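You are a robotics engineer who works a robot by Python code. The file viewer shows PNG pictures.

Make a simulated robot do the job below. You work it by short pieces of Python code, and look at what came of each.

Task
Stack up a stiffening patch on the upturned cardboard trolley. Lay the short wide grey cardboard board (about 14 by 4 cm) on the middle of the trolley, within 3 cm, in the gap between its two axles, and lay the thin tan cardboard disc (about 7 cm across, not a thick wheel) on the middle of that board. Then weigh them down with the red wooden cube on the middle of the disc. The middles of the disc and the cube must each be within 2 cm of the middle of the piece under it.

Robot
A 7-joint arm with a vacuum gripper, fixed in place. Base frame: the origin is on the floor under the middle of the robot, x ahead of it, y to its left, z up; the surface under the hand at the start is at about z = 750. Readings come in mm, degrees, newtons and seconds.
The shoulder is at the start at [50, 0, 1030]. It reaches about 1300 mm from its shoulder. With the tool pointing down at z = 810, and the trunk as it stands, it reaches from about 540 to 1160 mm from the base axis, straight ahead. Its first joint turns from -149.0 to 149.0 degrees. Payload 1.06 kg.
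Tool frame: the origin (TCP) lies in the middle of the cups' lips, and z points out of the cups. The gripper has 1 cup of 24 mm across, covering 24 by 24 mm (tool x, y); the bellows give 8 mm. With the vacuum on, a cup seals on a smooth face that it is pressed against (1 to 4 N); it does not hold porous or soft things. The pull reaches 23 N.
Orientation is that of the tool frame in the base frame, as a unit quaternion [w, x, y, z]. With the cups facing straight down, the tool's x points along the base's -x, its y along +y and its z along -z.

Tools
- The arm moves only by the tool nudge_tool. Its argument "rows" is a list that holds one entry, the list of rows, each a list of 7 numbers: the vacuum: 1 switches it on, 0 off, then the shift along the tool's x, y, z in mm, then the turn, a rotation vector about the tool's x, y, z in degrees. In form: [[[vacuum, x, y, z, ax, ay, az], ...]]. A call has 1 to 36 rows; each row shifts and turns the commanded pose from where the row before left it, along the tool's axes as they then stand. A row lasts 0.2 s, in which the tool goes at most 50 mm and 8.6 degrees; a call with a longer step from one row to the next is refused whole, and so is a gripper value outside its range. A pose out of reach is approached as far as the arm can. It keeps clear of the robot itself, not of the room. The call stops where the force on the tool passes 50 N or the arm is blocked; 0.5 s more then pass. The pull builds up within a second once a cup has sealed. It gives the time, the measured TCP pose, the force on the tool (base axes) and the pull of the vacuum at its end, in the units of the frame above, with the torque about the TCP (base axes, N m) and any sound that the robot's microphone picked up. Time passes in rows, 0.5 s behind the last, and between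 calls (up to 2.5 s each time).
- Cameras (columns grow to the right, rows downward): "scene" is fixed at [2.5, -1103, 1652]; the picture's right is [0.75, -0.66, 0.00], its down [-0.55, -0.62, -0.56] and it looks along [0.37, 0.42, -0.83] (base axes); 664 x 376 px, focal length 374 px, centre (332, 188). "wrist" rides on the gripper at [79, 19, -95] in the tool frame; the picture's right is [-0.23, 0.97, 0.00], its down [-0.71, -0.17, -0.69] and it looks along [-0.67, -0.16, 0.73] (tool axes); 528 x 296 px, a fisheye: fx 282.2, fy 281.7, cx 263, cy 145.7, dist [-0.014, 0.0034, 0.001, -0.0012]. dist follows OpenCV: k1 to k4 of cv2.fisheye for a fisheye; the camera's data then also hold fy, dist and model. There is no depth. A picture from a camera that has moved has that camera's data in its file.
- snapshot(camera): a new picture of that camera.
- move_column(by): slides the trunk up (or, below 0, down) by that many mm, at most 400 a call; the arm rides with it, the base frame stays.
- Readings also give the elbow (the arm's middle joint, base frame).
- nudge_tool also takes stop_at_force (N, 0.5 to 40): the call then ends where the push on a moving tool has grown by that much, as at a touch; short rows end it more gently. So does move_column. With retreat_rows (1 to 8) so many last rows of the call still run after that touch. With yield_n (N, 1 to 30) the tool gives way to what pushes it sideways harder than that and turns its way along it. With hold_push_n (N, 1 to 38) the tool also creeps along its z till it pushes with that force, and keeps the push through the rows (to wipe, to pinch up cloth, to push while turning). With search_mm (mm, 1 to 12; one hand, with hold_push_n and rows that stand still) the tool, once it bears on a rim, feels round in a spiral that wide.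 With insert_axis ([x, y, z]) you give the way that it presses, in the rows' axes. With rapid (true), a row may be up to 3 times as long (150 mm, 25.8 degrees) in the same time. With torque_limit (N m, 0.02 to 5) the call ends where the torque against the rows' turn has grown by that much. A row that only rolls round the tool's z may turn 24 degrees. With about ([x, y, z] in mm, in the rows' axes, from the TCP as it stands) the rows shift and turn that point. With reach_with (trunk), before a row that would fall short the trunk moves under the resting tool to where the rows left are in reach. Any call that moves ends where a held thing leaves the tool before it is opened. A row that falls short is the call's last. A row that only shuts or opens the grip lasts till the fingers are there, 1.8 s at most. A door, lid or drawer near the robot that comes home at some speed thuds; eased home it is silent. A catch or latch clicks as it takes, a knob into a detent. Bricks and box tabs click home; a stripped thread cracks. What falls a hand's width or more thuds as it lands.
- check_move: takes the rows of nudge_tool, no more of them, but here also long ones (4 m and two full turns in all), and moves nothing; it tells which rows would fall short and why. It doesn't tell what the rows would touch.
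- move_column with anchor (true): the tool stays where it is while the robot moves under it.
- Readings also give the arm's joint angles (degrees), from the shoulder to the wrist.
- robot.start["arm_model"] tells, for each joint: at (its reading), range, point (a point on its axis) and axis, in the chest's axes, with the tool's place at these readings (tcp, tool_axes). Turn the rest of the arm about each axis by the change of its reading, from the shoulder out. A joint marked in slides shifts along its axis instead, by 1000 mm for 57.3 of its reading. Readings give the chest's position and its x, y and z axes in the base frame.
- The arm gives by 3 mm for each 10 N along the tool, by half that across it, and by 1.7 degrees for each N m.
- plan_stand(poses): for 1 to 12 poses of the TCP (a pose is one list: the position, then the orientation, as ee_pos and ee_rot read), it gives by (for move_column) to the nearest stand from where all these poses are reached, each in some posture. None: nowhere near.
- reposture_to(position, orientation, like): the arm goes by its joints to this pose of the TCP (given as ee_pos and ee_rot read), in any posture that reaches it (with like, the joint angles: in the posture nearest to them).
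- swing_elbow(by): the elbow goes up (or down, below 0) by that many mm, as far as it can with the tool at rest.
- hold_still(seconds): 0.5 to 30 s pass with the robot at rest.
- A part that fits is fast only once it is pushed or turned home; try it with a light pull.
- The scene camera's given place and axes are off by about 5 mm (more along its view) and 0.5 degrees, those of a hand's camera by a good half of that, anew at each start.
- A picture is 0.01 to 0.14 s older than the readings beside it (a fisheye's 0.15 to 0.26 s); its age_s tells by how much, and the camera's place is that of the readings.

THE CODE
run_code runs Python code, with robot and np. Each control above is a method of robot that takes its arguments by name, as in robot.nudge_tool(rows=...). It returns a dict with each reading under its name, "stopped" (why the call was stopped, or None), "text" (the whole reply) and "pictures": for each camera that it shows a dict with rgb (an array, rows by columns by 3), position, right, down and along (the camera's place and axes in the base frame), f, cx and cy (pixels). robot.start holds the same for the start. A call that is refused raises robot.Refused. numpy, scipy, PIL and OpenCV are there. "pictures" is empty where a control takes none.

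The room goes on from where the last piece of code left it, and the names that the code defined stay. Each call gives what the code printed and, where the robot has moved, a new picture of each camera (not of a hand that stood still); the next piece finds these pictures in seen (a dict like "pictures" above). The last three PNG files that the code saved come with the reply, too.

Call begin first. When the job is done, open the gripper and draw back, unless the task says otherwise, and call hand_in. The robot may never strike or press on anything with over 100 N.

Request:
begin()

```text
The code runs in /workdir/runs/start0.
time: 0.0
ee_pos: [607.2, -340.7, 996.7]
ee_rot: [0.0, 0.0, 1.0, 0.0]
ft_force: [-0.1, -0.3, 0.0]
ft_torque: [0.04, 0.0, -0.01]
pull: 0.1
joint angles: [31.4, 103.7, 5.9, 5.1, 0.0, -103.7, -31.4]
elbow: [524.5, -287.9, 1166.7]
trunk travel left (down, up): [-525.0, 185.0]
chest position: [0.2, 0.1, 1030.8]
chest axes: [[1.0, 0.0002, 0.0], [-0.0002, 1.0, 0.0], [0.0, 0.0, 1.0]]
at 0 s; pictures: scene, wrist
```

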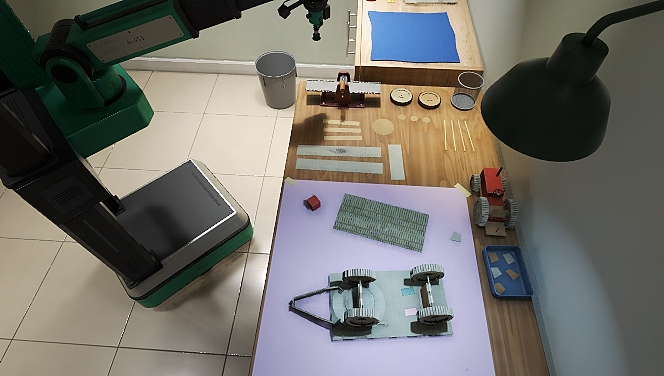

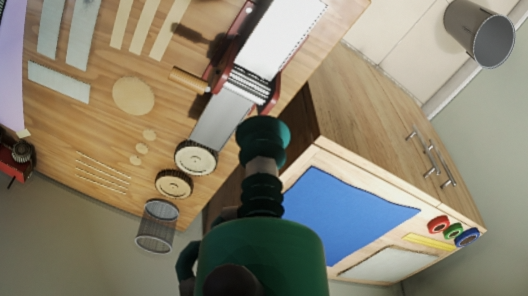

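```python
from PIL import Image
import cv2
st=robot.start
print(st.keys())
print(st['arm_model'])
for k,p in st['pictures'].items():
    print(k,{a:b for a,b in p.items() if a!='rgb'})
im=Image.fromarray(st['pictures']['scene']['rgb'])
im.crop((260,60,540,376)).resize((1120,1264),Image.LANCZOS).save('a.png')
Image.fromarray(st['pictures']['wrist']['rgb']).resize((1584,888),Image.LANCZOS).save('b.png')
```

```text
dict_keys(['stopped', 'text', 'time', 'ee_pos', 'ee_rot', 'ft_force', 'ft_torque', 'pull', 'joint angles', 'elbow', 'trunk travel left (down, up)', 'chest position', 'chest axes', 'pictures', 'arm_model'])
{'at': [31.42, 103.72, 5.87, 5.12, 0.0, -103.72, -31.43], 'range': [[-147.0, 147.0], [38.0, 138.0], [0.0, 18.0], [0.0, 18.0], [-164.0, 164.0], [-115.0, 115.0], [-172.0, 172.0]], 'point': [[50.0, 0.0, -129.9], [50.0, 0.0, 0.1], [433.4, -234.2, 109.7], [524.0, -289.6, 135.7], [524.0, -289.6, 135.7], [606.9, -340.2, 159.4], [606.9, -340.2, 94.4]], 'axis': [[0.0, 0.0, -1.0], [-0.5213, -0.8534, 0.0], [0.829, -0.5064, 0.2372], [0.829, -0.5064, 0.2372], [0.829, -0.5064, 0.2372], [-0.5213, -0.8534, 0.0001], [0.0, -0.0001, -1.0]], 'slides': [False, False, True, True, False, False, False], 'tcp': [606.9, -340.2, -33.6], 'tool_axes': [[-1.0, -0.0002, 0.0], [-0.0002, 1.0, -0.0001], [0.0, -0.0001, -1.0]]}
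scene {'position': array([    2.5, -1103. ,  1652. ]), 'right': array([ 0.7534, -0.6575,  0.    ]), 'down': array([-0.545 , -0.6245, -0.5594]), 'along': array([ 0.3678,  0.4215, -0.8289]), 'f': 373.7, 'cx': 332.0, 'cy': 188.0, 'age_s': 0.055}
wrist {'position': array([ 528.1, -322.5, 1090.2]), 'right': array([2.344e-01, 9.721e-01, 1.000e-04]), 'down': array([ 0.7083, -0.1708,  0.6849]), 'along': array([ 0.6659, -0.1605, -0.7286]), 'f': 282.2, 'cx': 263.0, 'cy': 145.7, 'fy': 281.7, 'dist': array([-0.014 ,  0.0034,  0.001 , -0.0012]), 'model': 'fisheye', 'age_s': 0.23}
at 0 s; pictures: a.png, b.png
```

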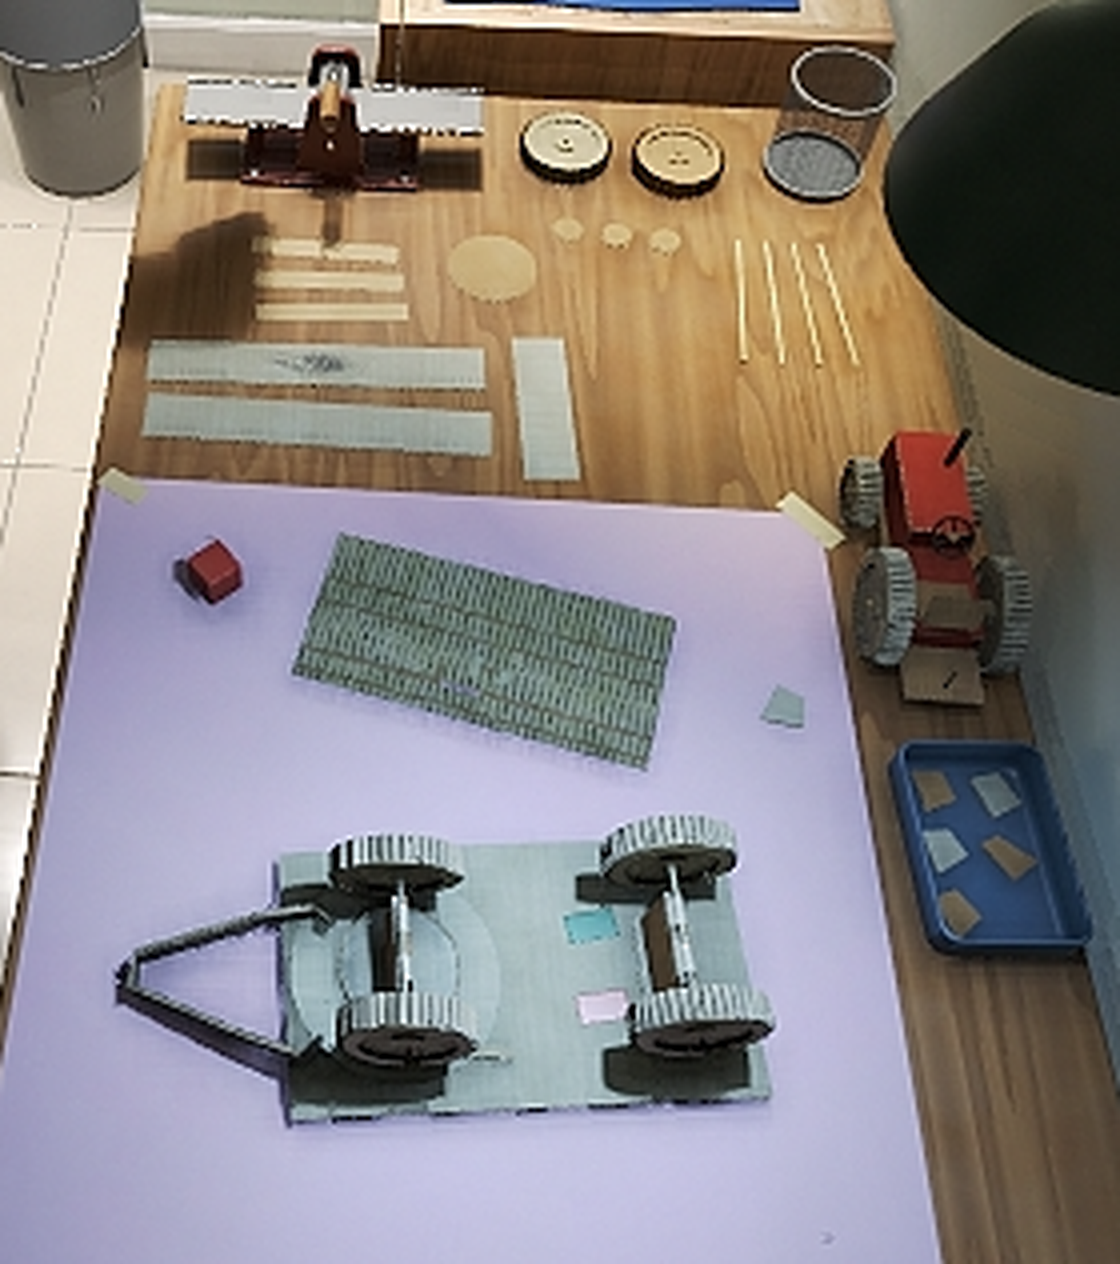

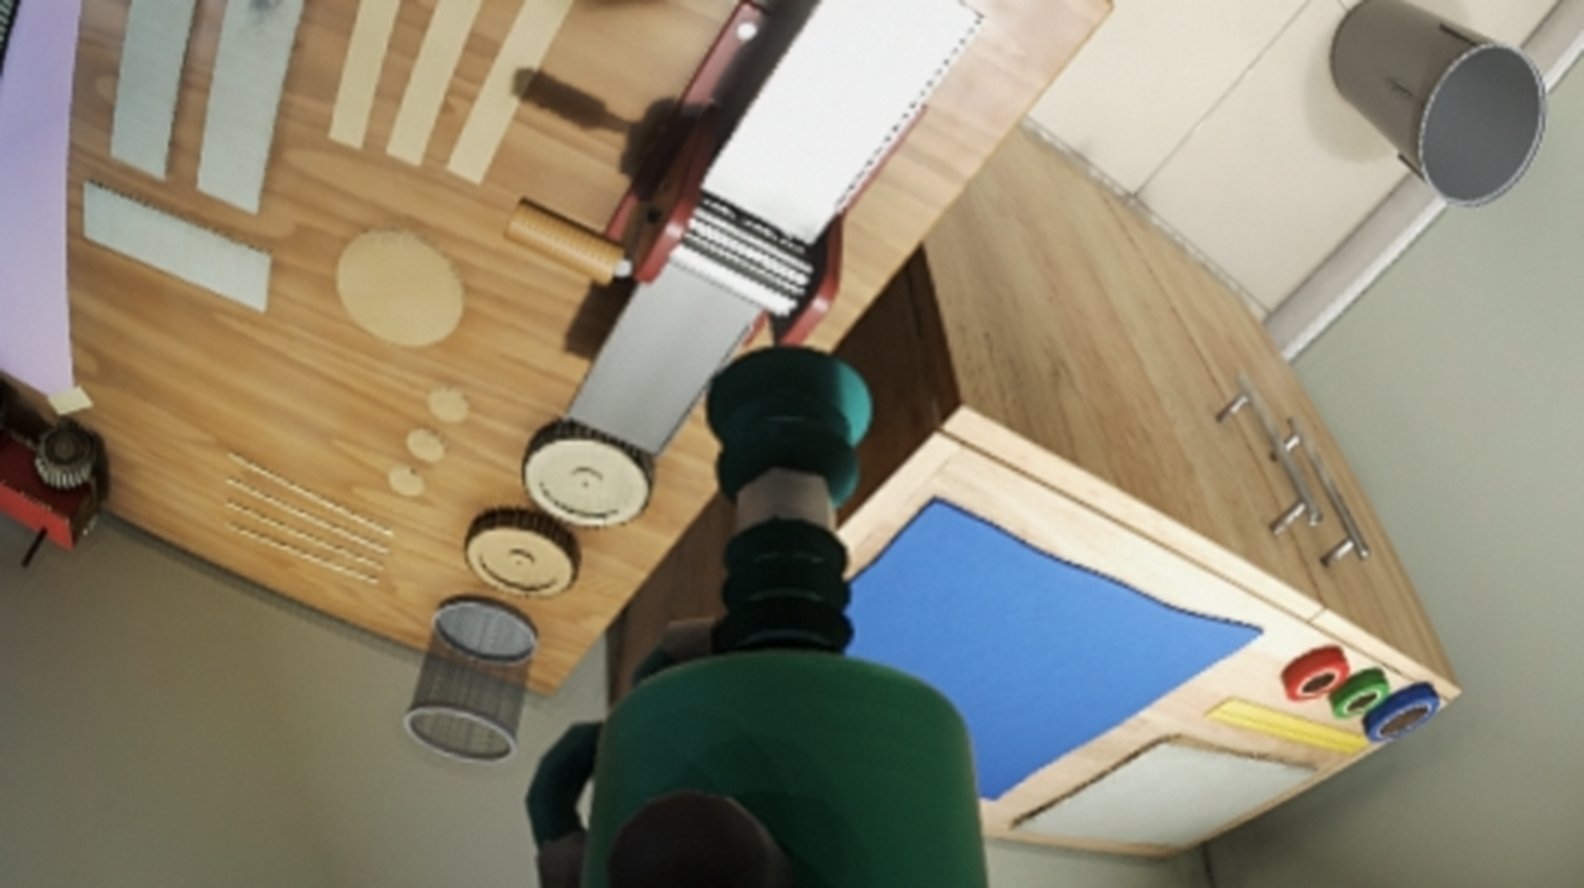

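```python
from scipy.spatial.transform import Rotation as Rot
def ray(p,u,v):
    if p.get('model')=='fisheye':
        K=np.array([[p['f'],0,p['cx']],[0,p['fy'],p['cy']],[0,0,1]])
        x,y=cv2.fisheye.undistortPoints(np.array([[[u,v]]],float),K,np.array(p['dist'],float))[0,0]
    else:
        x=(u-p['cx'])/p['f'];y=(v-p['cy'])/p['f']
    d=x*p['right']+y*p['down']+p['along']
    return d/np.linalg.norm(d)
def bp(p,u,v,z):
    d=ray(p,u,v);o=np.array(p['position'],float)
    return o+d*(z-o[2])/d[2]
def proj(p,P):
    P=np.atleast_2d(np.array(P,float))-p['position']
    c=np.stack([P@p['right'],P@p['down'],P@p['along']],-1)
    if p.get('model')=='fisheye':
        r=np.hypot(c[:,0],c[:,1]);th=np.arctan2(r,c[:,2]);k=p['dist']
        td=th*(1+k[0]*th**2+k[1]*th**4+k[2]*th**6+k[3]*th**8)
        s=td/np.maximum(r,1e-9)
        return np.stack([p['cx']+p['f']*c[:,0]*s,p['cy']+p['fy']*c[:,1]*s],-1)
    return np.stack([p['cx']+p['f']*c[:,0]/c[:,2],p['cy']+p['f']*c[:,1]/c[:,2]],-1)
def ortho(p,c,half,z,s=3,ang=0,grid=20,name=None):
    # top view, picture right = direction ang (deg from +x), up = 90 deg ccw
    hx,hy=(half,half) if np.isscalar(half) else half
    a=np.radians(ang);ex=np.array([np.cos(a),np.sin(a)]);ey=np.array([-np.sin(a),np.cos(a)])
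    xs=np.arange(-hx*s,hx*s+1)/s;ys=-np.arange(-hy*s,hy*s+1)/s
    X,Y=np.meshgrid(xs,ys)
    P=np.stack([c[0]+X*ex[0]+Y*ey[0],c[1]+X*ex[1]+Y*ey[1],np.full(X.shape,z)],-1)
    uv=proj(p,P.reshape(-1,3)).reshape(X.shape+(2,)).astype(np.float32)
    o=cv2.remap(p['rgb'],uv[...,0],uv[...,1],cv2.INTER_CUBIC)
    if grid:
        o=o.copy()
        for gx in np.arange(-(hx//grid)*grid,hx+1,grid):
            for gy in np.arange(-(hy//grid)*grid,hy+1,grid):
                cv2.circle(o,(int((gx+hx)*s),int((hy-gy)*s)),3 if gx==0 and gy==0 else 1,(255,0,0),-1)
    if name: Image.fromarray(o).save(name)
    return o
S0=st['pictures']['scene'];W0=st['pictures']['wrist']
def sc(x,y,z=750): return bp(S0,260+x/4-0.5,60+y/4-0.5,z).round(1)
for n,pts in dict(board=[(513,338),(565,338),(581,479),(526,479)],disc=[(492,268),(447,268),(538,268)],cube=[(215,565)],trolley=[(277,855),(725,842),(772,1100),(290,1120)],table=[(160,87),(885,105),(0,1060)]).items():
    print(n,[sc(*q) for q in pts])
print([bp(W0,x/3,y/3,750).round(1) for x,y in [(87,181),(270,255),(266,311),(84,236),(400,287)]])
ortho(S0,(500,-750),(450,500),750,s=1.3,grid=50,name='a.png');
```

```text
board [array([ 646. , -633.8,  750. ]), array([ 677. , -660.8,  750. ]), array([ 585.4, -762.3,  750. ]), array([ 554.8, -735.6,  750. ])]
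disc [array([ 687.2, -570. ,  750. ]), array([ 659.4, -545.7,  750. ]), array([ 715.5, -594.7,  750. ])]
cube [array([ 333.7, -642.2,  750. ])]
trolley [array([ 225.9, -834.5,  750. ]), array([  445.6, -1014.7,   750. ]), array([  344.2, -1133.4,   750. ]), array([ 128. , -959.2,  750. ])]
table [array([ 619.9, -217.2,  750. ]), array([1092.6, -661.7,  750. ]), array([  22.2, -822.8,  750. ])]
[array([ 559.1, -728.7,  750. ]), array([ 647.5, -631.3,  750. ]), array([ 677.8, -656.4,  750. ]), array([ 586.8, -758. ,  750. ]), array([ 690.2, -565.6,  750. ])]
at 0 s; pictures: a.png
```

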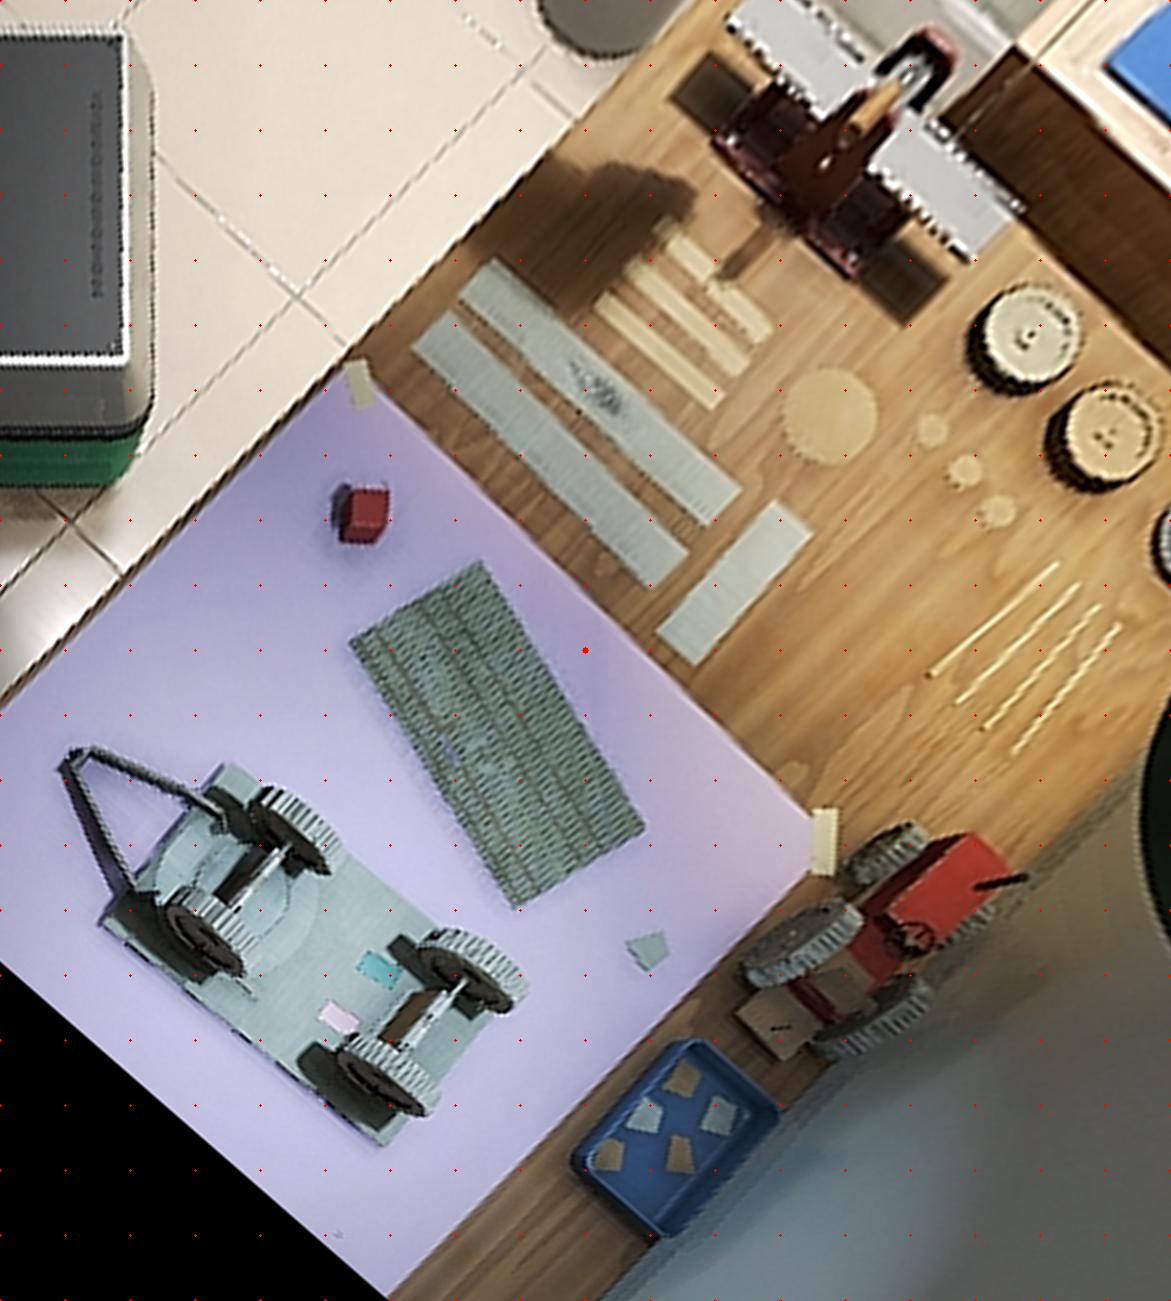

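```python
cur=dict(st)
def Rq(q): return Rot.from_quat([q[1],q[2],q[3],q[0]])
def Rdown(yaw,tilt=0):
    # yaw: heading (deg) of tool -x in base; tilt: cup leans toward heading
    return Rot.from_euler('z',yaw,degrees=True)*Rot.from_euler('y',-tilt,degrees=True)*Rq([0,0,1,0])
def mkrows(p0,R0,p1,R1,vac,step=35,astep=7):
    p0=np.array(p0,float);p1=np.array(p1,float)
    rv=(R0.inv()*R1).as_rotvec()
    n=int(max(1,np.ceil(np.linalg.norm(p1-p0)/step),np.ceil(np.degrees(np.linalg.norm(rv))/astep)))
    rows=[];R=R0
    for i in range(n):
        d=R.inv().apply((p1-p0)/n)
        rows.append([vac]+[float(x) for x in d]+[float(x) for x in np.degrees(rv/n)])
        R=R*Rot.from_rotvec(rv/n)
    return rows
def show(r):
    print({k:r.get(k) for k in ['time','stopped','ee_pos','ee_rot','ft_force','ft_torque','pull','joint angles']})
def nudge(rows,**kw):
    global cur
    r=robot.nudge_tool(rows=[rows],**kw);cur=r;return r
def goto(p,R=None,vac=0,step=35,astep=7,quiet=False,**kw):
    R0=Rq(cur['ee_rot'])
    if R is None:R=R0
    rows=mkrows(cur['ee_pos'],R0,p,R,vac,step,astep)
    for i in range(0,len(rows),36):
        r=nudge(rows[i:i+36],**kw)
        if r['stopped']:break
    if not quiet: show(r)
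    return r
def chk(p,R):
    rows=mkrows(cur['ee_pos'],Rq(cur['ee_rot']),p,R,0,45,8)
    print(robot.check_move(rows=[rows])['text'])
print(Rdown(0,30).apply([0,0,1]))
chk([560,-400,1030],Rdown(-70,45))
r=goto([580,-380,1030],Rdown(-70,0))
r=goto([560,-420,1040],Rdown(-70,45))
print(r['text'])
```

```text
[ 0.5        0.        -0.8660254]
every row is in reach
{'time': 2.7, 'stopped': None, 'ee_pos': [580.1, -380.5, 1029.1], 'ee_rot': [0.001, 0.574, 0.819, 0.001], 'ft_force': [-0.5, -0.1, -0.1], 'ft_torque': [0.03, 0.01, 0.0], 'pull': 0.1, 'joint angles': [35.6, 106.4, 6.1, 5.4, 0.0, -106.4, 34.4]}
{'time': 4.5, 'stopped': None, 'ee_pos': [559.6, -418.4, 1040.5], 'ee_rot': [0.315, 0.527, 0.758, -0.218], 'ft_force': [0.2, -0.2, -0.4], 'ft_torque': [0.02, -0.03, 0.01], 'pull': 0.2, 'joint angles': [32.1, 105.1, 2.8, 2.1, -27.6, -69.1, 39.2]}
time: 4.5
ee_pos: [559.6, -418.4, 1040.5]
ee_rot: [0.315, 0.527, 0.758, -0.218]
ft_force: [0.2, -0.2, -0.4]
ft_torque: [0.02, -0.03, 0.01]
pull: 0.2
joint angles: [32.1, 105.1, 2.8, 2.1, -27.6, -69.1, 39.2]
elbow: [431.3, -240.5, 1152.0]
joints allow a turn about the tool's z of: [130.0, -210.0]
trunk travel left (down, up): [-525.0, 185.0]
chest position: [0.2, 0.2, 1030.8]
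chest axes: [[1.0, 0.0, 0.0], [0.0, 1.0, -0.0001], [0.0, 0.0001, 1.0]]
at 5 s; pictures: scene, wrist
```

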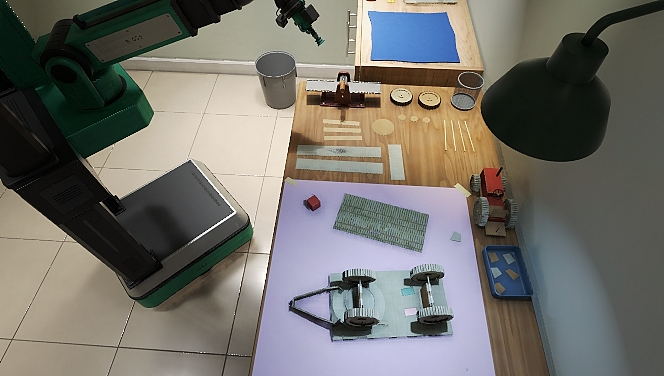

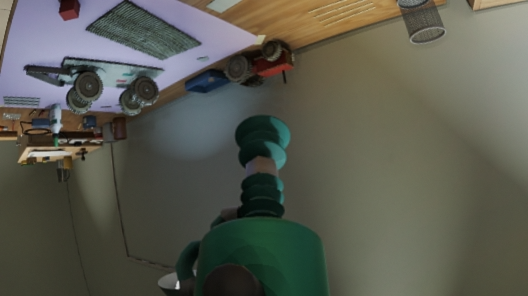

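```python
W1=seen['wrist'];S1=seen['scene']
Image.fromarray(W1['rgb'][::-1,::-1]).resize((1584,888),Image.LANCZOS).save('b.png')
def tri(*obs):
    A=np.zeros((3,3));b=np.zeros(3)
    for p,u,v in obs:
        d=ray(p,u,v);M=np.eye(3)-np.outer(d,d);A+=M;b+=M@p['position']
    X=np.linalg.solve(A,b)
    return X.round(1),[ (proj(p,X)[0]-[u,v]).round(1) for p,u,v in obs]
for t in [400,450,500,550,600,700,800]:
    d=ray(S0,545,112);P=S0['position']+d*t/(d@S0['along']);print(t,P.round(),proj(W1,P).round(), 125*t/374)
```

```text
400 [  366. -1034.  1366.] [[174. 288.]] 133.6898395721925
450 [  411. -1025.  1330.] [[187. 276.]] 150.40106951871658
500 [  457. -1016.  1294.] [[200. 263.]] 167.11229946524065
550 [  502. -1007.  1259.] [[214. 248.]] 183.8235294117647
600 [ 547. -999. 1223.] [[229. 233.]] 200.53475935828877
700 [ 638. -981. 1151.] [[261. 200.]] 233.9572192513369
800 [ 729. -964. 1080.] [[293. 166.]] 267.379679144385
at 5 s; pictures: b.png
```

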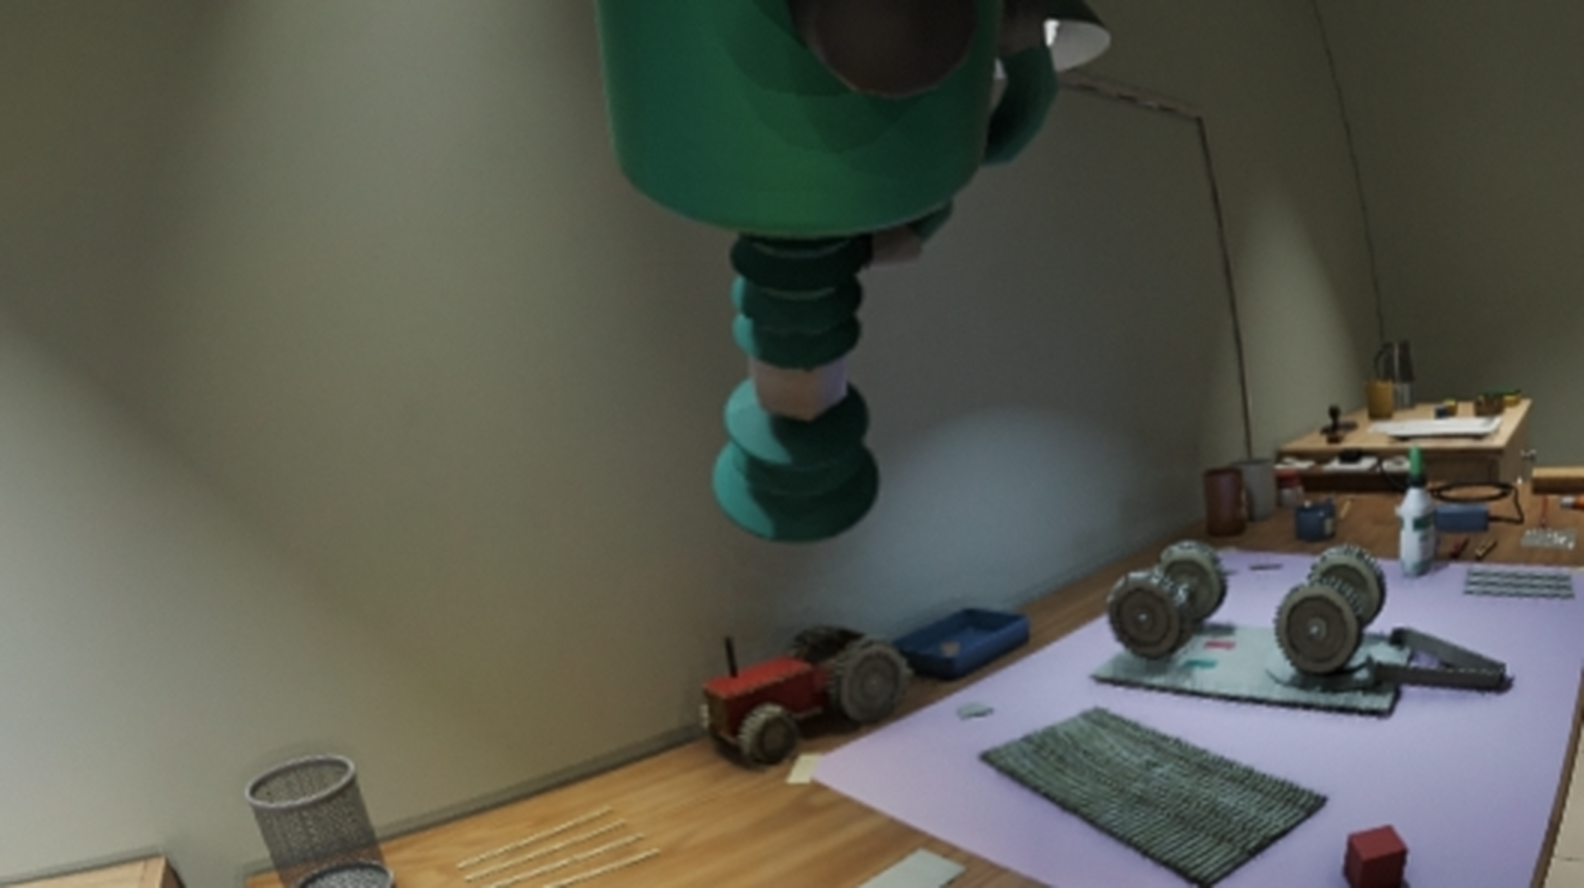

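```python
r=goto([560,-520,1000],Rdown(-100,0))
r=goto([400,-800,950],Rdown(-115.5,0))
r=goto([315,-950,930],Rdown(-115.5,0))
robot.hold_still(seconds=0.5)
W2=robot.snapshot(camera='wrist')['pictures']['wrist']
Image.fromarray(W2['rgb'][::-1,::-1]).resize((1584,888),Image.LANCZOS).save('b.png')
ortho(W2,(286,-985),(190,130),756,s=3.5,ang=141,name='a.png');
```

```text
{'time': 6.6, 'stopped': None, 'ee_pos': [559.1, -519.1, 1000.1], 'ee_rot': [-0.003, 0.767, 0.642, 0.001], 'ft_force': [-0.4, 0.3, -0.2], 'ft_torque': [0.04, 0.03, 0.01], 'pull': 0.0, 'joint angles': [45.7, 102.5, 8.0, 7.3, 0.1, -103.0, 54.6]}
{'time': 9.0, 'stopped': None, 'ee_pos': [400.1, -801.0, 951.6], 'ee_rot': [0.002, 0.847, 0.532, 0.0], 'ft_force': [0.2, -0.1, 0.1], 'ft_torque': [0.0, 0.0, -0.02], 'pull': 0.1, 'joint angles': [66.4, 97.5, 11.8, 11.2, 0.0, -97.2, 49.3]}
{'time': 10.4, 'stopped': None, 'ee_pos': [314.2, -949.1, 928.4], 'ee_rot': [0.0, 0.846, 0.533, -0.002], 'ft_force': [-0.3, 1.0, -0.1], 'ft_torque': [0.0, 0.02, 0.02], 'pull': 0.1, 'joint angles': [74.4, 95.3, 14.9, 14.3, -0.2, -95.5, 41.1]}
at 11 s; pictures: scene, wrist, b.png, a.png
```

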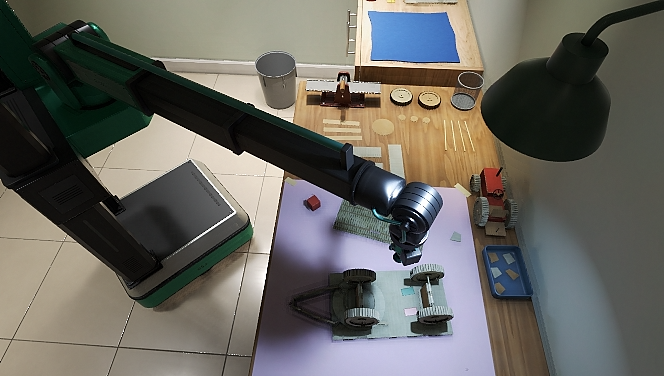

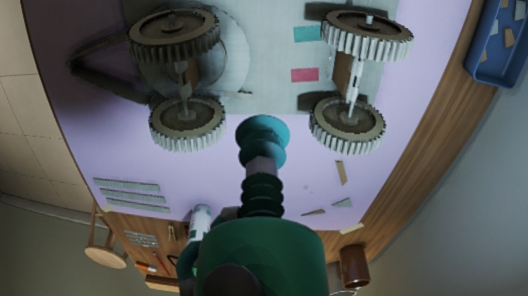

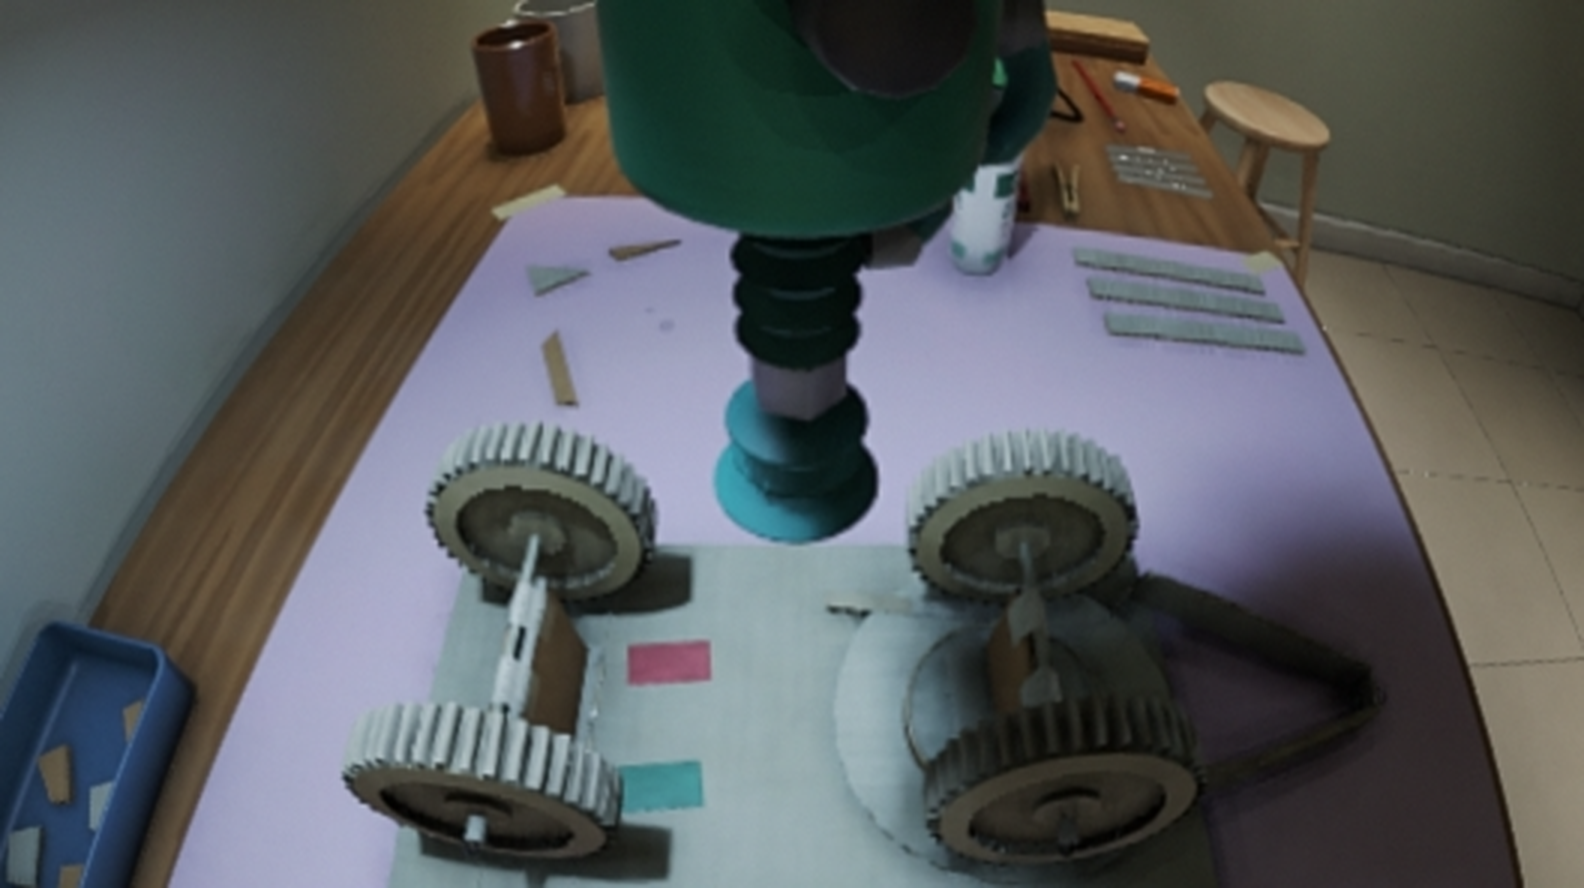

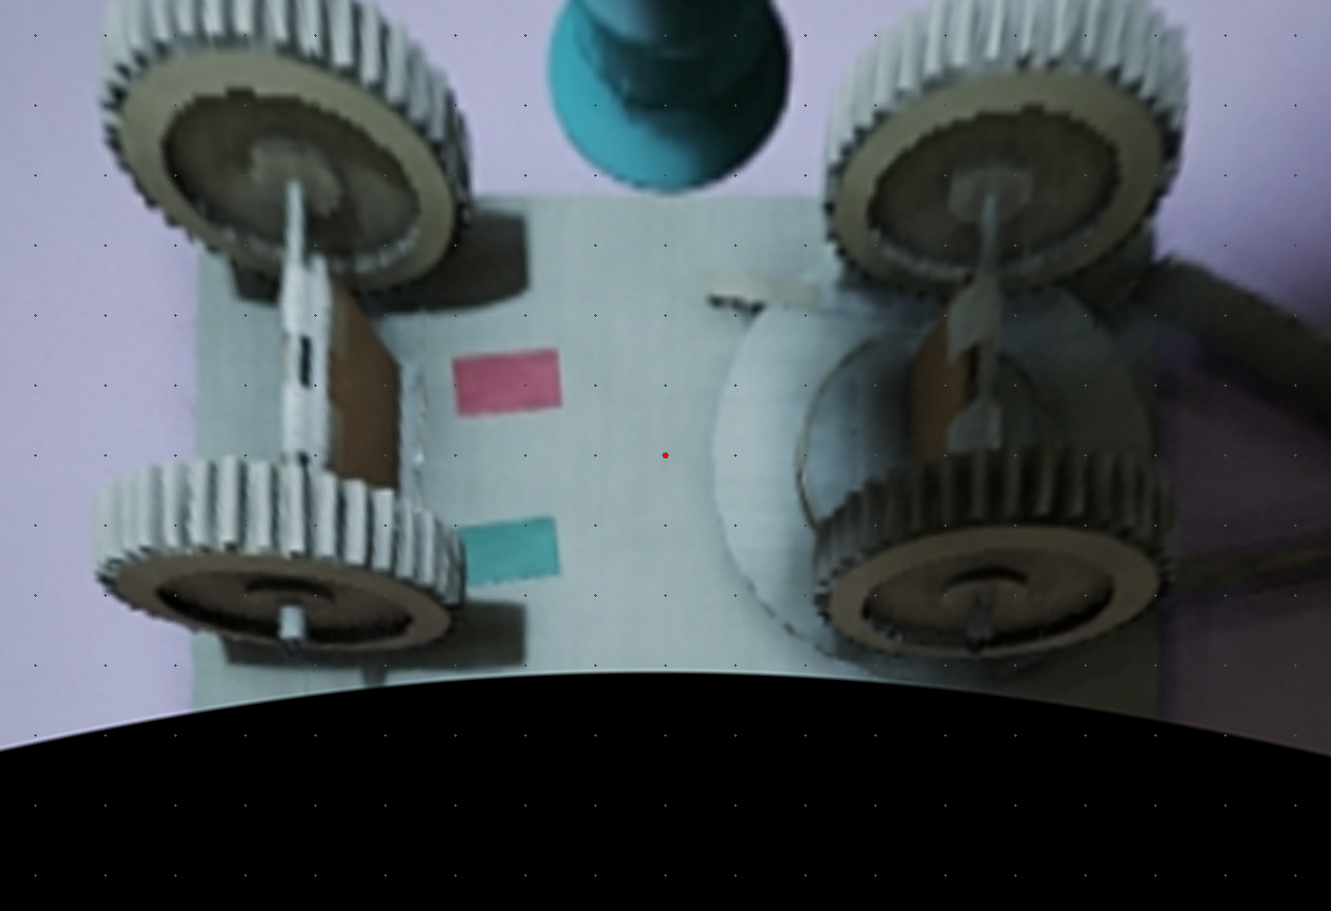

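```python
def snap(cam='wrist'):
    global cur
    cur=robot.hold_still(seconds=0.5)
    return robot.snapshot(camera=cam)['pictures'][cam]
def big(p,name,s=3,flip=True):
    a=p['rgb'][::-1,::-1] if flip else p['rgb']
    Image.fromarray(a).resize((a.shape[1]*s,a.shape[0]*s),Image.LANCZOS).save(name)
ex=np.array([np.cos(np.radians(141)),np.sin(np.radians(141)),0]);ey=np.array([-ex[1],ex[0],0])
C0=np.array([286,-985,0.])
def T(a,b,z): return C0+a*ex+b*ey+[0,0,z]
def toT(P): P=np.array(P)-C0; return np.array([P@ex,P@ey,P[2]]).round(1)
r=goto(T(-10,-110,900),Rdown(-115.5,0))
W3=snap()
ortho(W3,(286,-985),(190,130),756,s=3.5,ang=141,name='a.png');
r=goto(T(-10,-45,870),Rdown(-115.5,0))
W4=snap()
big(W4,'b.png');big(W3,'c.png')
```

```text
{'time': 11.9, 'stopped': None, 'ee_pos': [364.6, -907.7, 902.4], 'ee_rot': [-0.002, 0.846, 0.533, -0.003], 'ft_force': [-0.5, -0.5, -0.9], 'ft_torque': [0.03, 0.05, 0.01], 'pull': 0.1, 'joint angles': [70.8, 93.9, 14.1, 13.5, -0.3, -93.9, 44.8]}
{'time': 13.4, 'stopped': None, 'ee_pos': [321.3, -955.3, 870.0], 'ee_rot': [-0.002, 0.844, 0.537, -0.001], 'ft_force': [-0.1, 0.0, -0.7], 'ft_torque': [0.0, 0.02, -0.01], 'pull': 0.0, 'joint angles': [74.2, 91.8, 15.0, 14.5, -0.2, -92.0, 41.0]}
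at 14 s; pictures: scene, wrist, a.png, b.png, c.png
```

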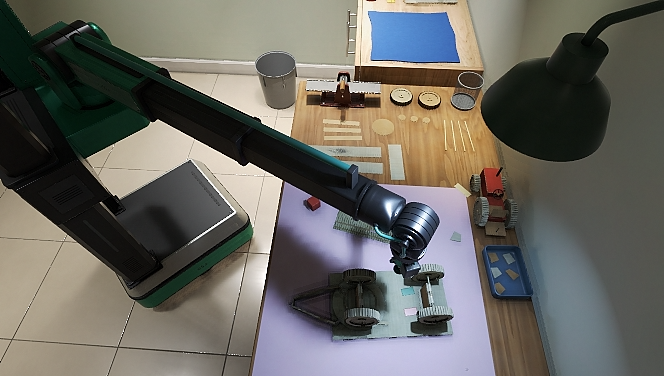

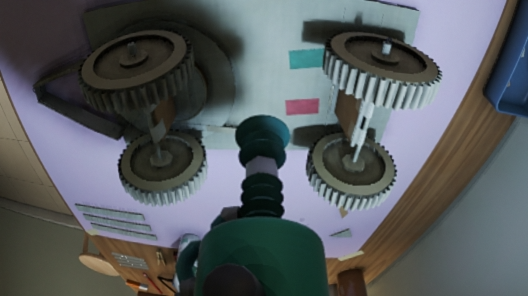

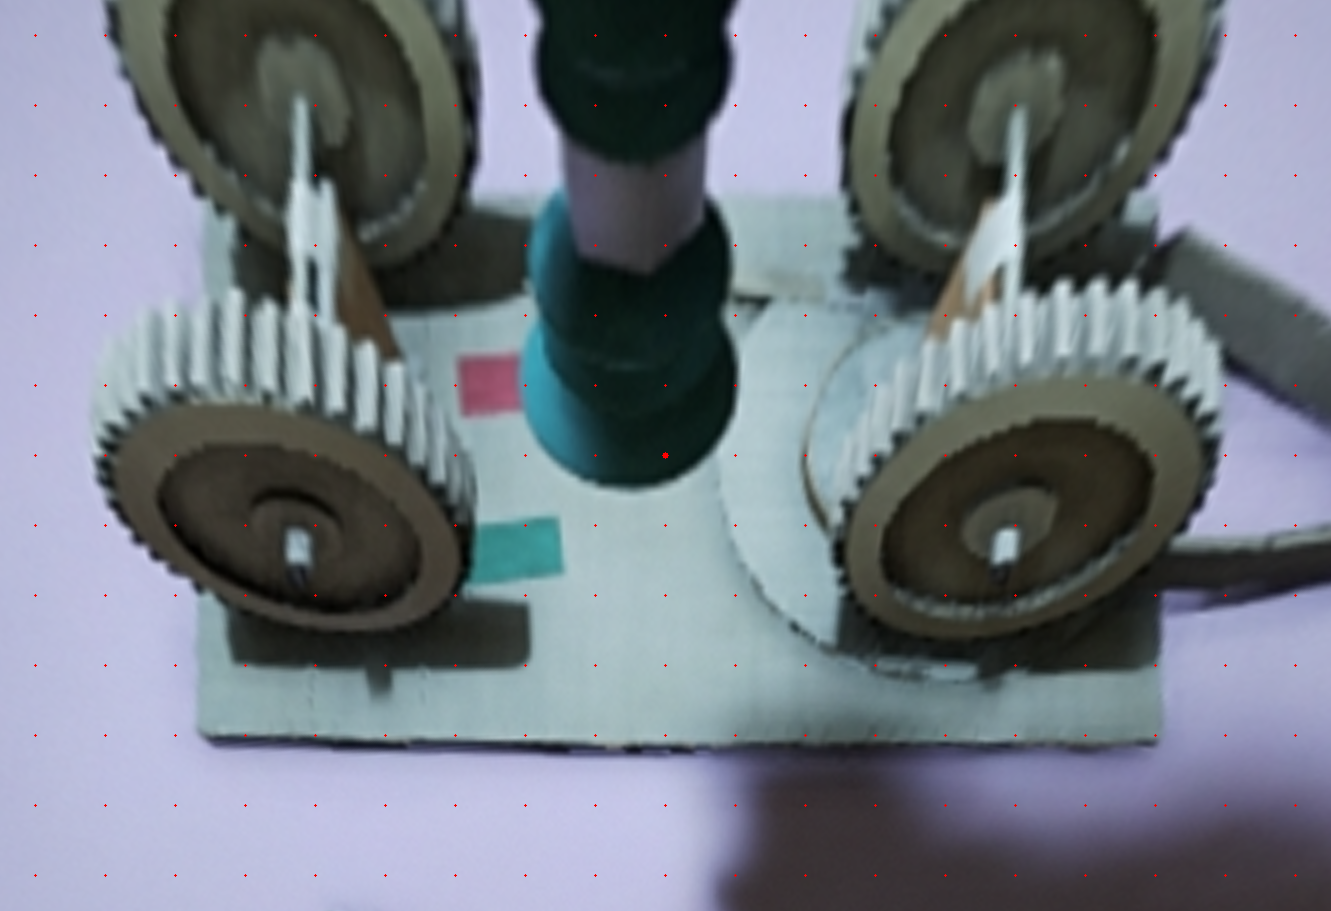

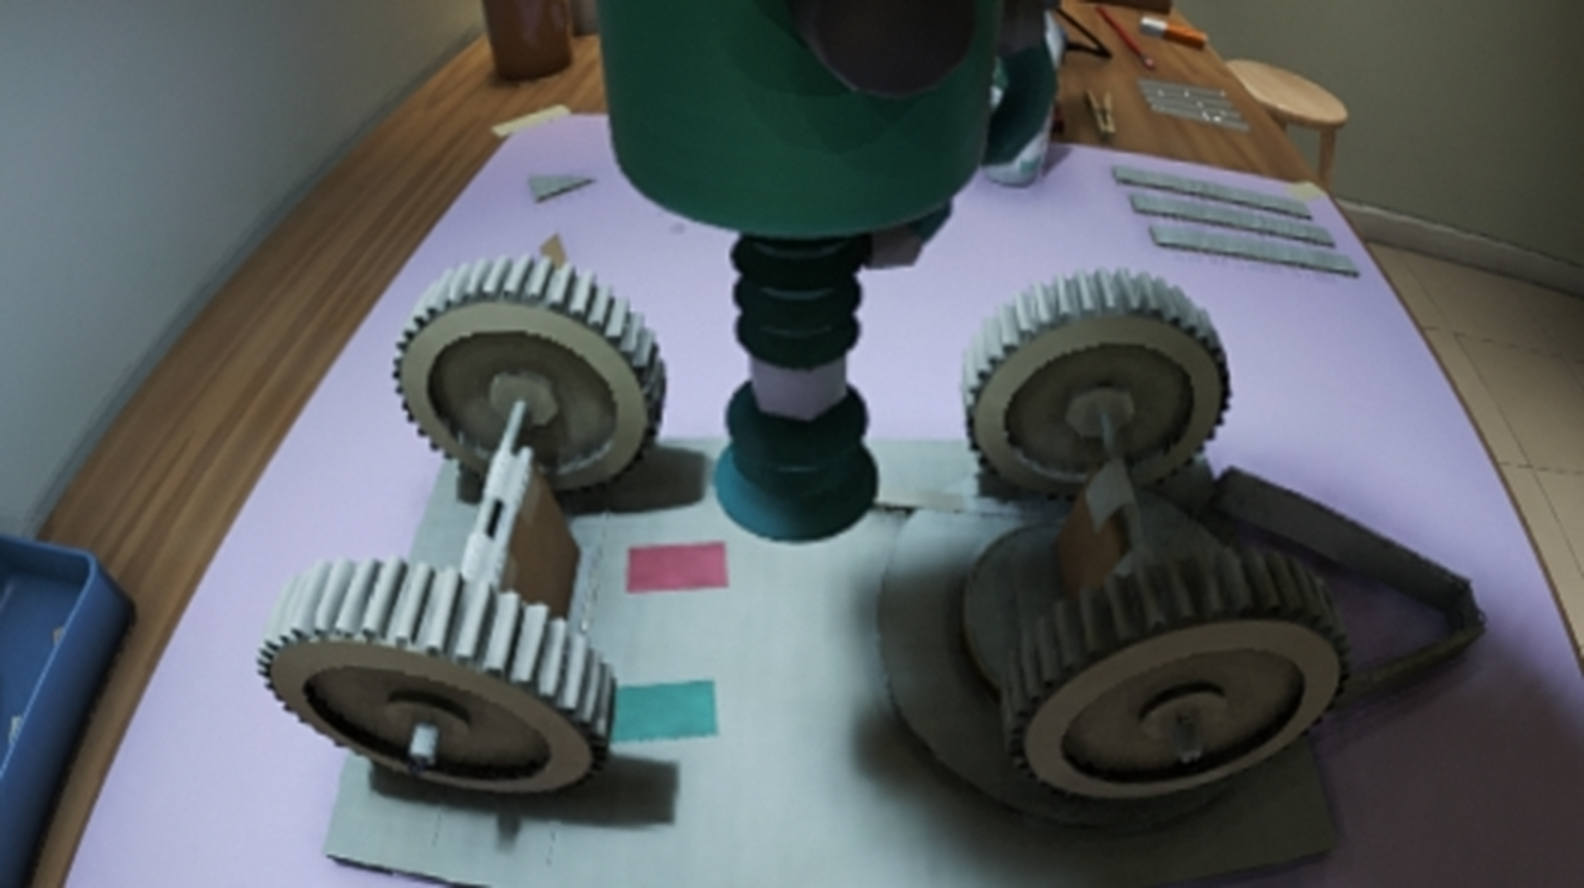

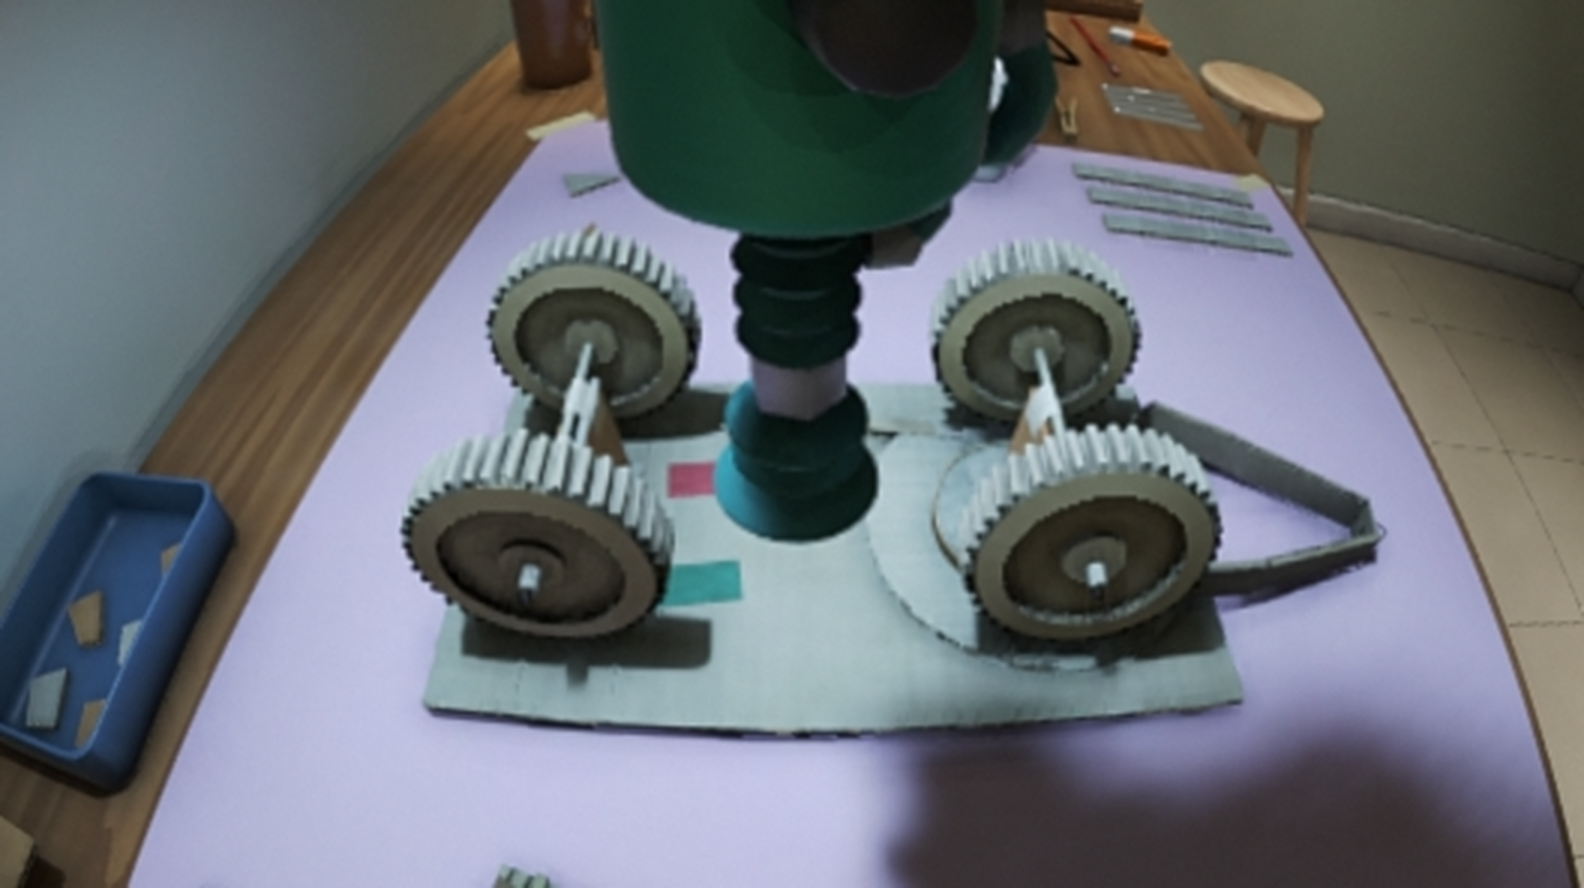

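```python
def fl(p,x,y,s=3): return (p,527-(x/s-0.5+0.5/s),295-(y/s-0.5+0.5/s))
for n,obs in dict(
 rear_axle_end=[fl(W2,477,836),fl(W3,527,586),fl(W4,422,757)],
 front_axle_end=[fl(W2,1068,838),fl(W3,1098,583),fl(W4,1190,752)],
 rear_far_hub=[fl(W2,534,535),fl(W3,588,343),fl(W4,520,402)],
 front_far_hub=[fl(W2,1025,540),fl(W3,1038,346),fl(W4,1106,410)],
 teal1=[fl(W2,700,761),fl(W3,738,561),fl(W4,714,681)],
 teal2=[fl(W2,704,806),fl(W3,741,599),fl(W4,718,735)],
 pink=[fl(W2,629,685),fl(W3,668,499),fl(W4,628,593)],
 c1=[fl(W3,425,706),fl(W4,327,855)],c2=[fl(W3,1242,700),fl(W4,1336,850)]).items():
    X,e=tri(*obs);print(n,toT(X),e)
ortho(W4,T(0,0,0),(100,90),756,s=6,ang=141,name='a.png',grid=10);
r=goto(T(-10,-60,920),Rdown(-115.5,0))
r=goto([630,-682,880],Rdown(-118.5,0))
W5=snap()
big(W5,'b.png')
ortho(W5,(616,-698),(100,100),752,s=5,ang=141,name='c.png',grid=10);
```

```text
rear_axle_end [-84.8 -66.  809.2] [array([-0.1, -0.4]), array([ 0.2, -0.1]), array([-0.1,  0.7])]
front_axle_end [ 72.2 -65.3 809. ] [array([-0.7,  0.1]), array([0.5, 0.2]), array([ 0.2, -0.4])]
rear_far_hub [-84.4  36.4 810.2] [array([-0.7, -0.2]), array([0.5, 0.2]), array([ 0.2, -0.1])]
front_far_hub [ 74.2  32.6 812.3] [array([-0.5, -0.2]), array([0.1, 0.1]), array([0.4, 0.1])]
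teal1 [-31.3 -17.3 755.7] [array([-0.5,  0.2]), array([0.4, 0.3]), array([ 0.2, -0.6])]
teal2 [-29.3 -34.1 756.7] [array([-0.3,  0.2]), array([0.1, 0.2]), array([ 0.3, -0.5])]
pink [-58.6  11.8 754.6] [array([-0.4,  0.2]), array([0.3, 0.3]), array([ 0. , -0.6])]
c1 [-133.6  -79.1  754.6] [array([0.4, 0.3]), array([-0.5, -0.4])]
c2 [141.6 -81.3 754.9] [array([-0.1,  0.1]), array([ 0.2, -0.1])]
{'time': 14.7, 'stopped': None, 'ee_pos': [330.5, -946.4, 919.5], 'ee_rot': [0.002, 0.847, 0.532, 0.004], 'ft_force': [0.4, 0.5, 0.2], 'ft_torque': [-0.03, -0.01, 0.0], 'pull': 0.0, 'joint angles': [73.6, 94.8, 14.9, 14.3, 0.5, -94.7, 42.1]}
{'time': 17.7, 'stopped': None, 'ee_pos': [629.2, -681.0, 881.5], 'ee_rot': [-0.002, 0.859, 0.513, -0.002], 'ft_force': [0.5, -0.1, -0.2], 'ft_torque': [-0.01, -0.03, 0.0], 'pull': 0.1, 'joint angles': [49.5, 92.8, 12.2, 11.7, -0.2, -93.0, 68.8]}
at 18 s; pictures: scene, wrist, a.png, b.png, c.png
```

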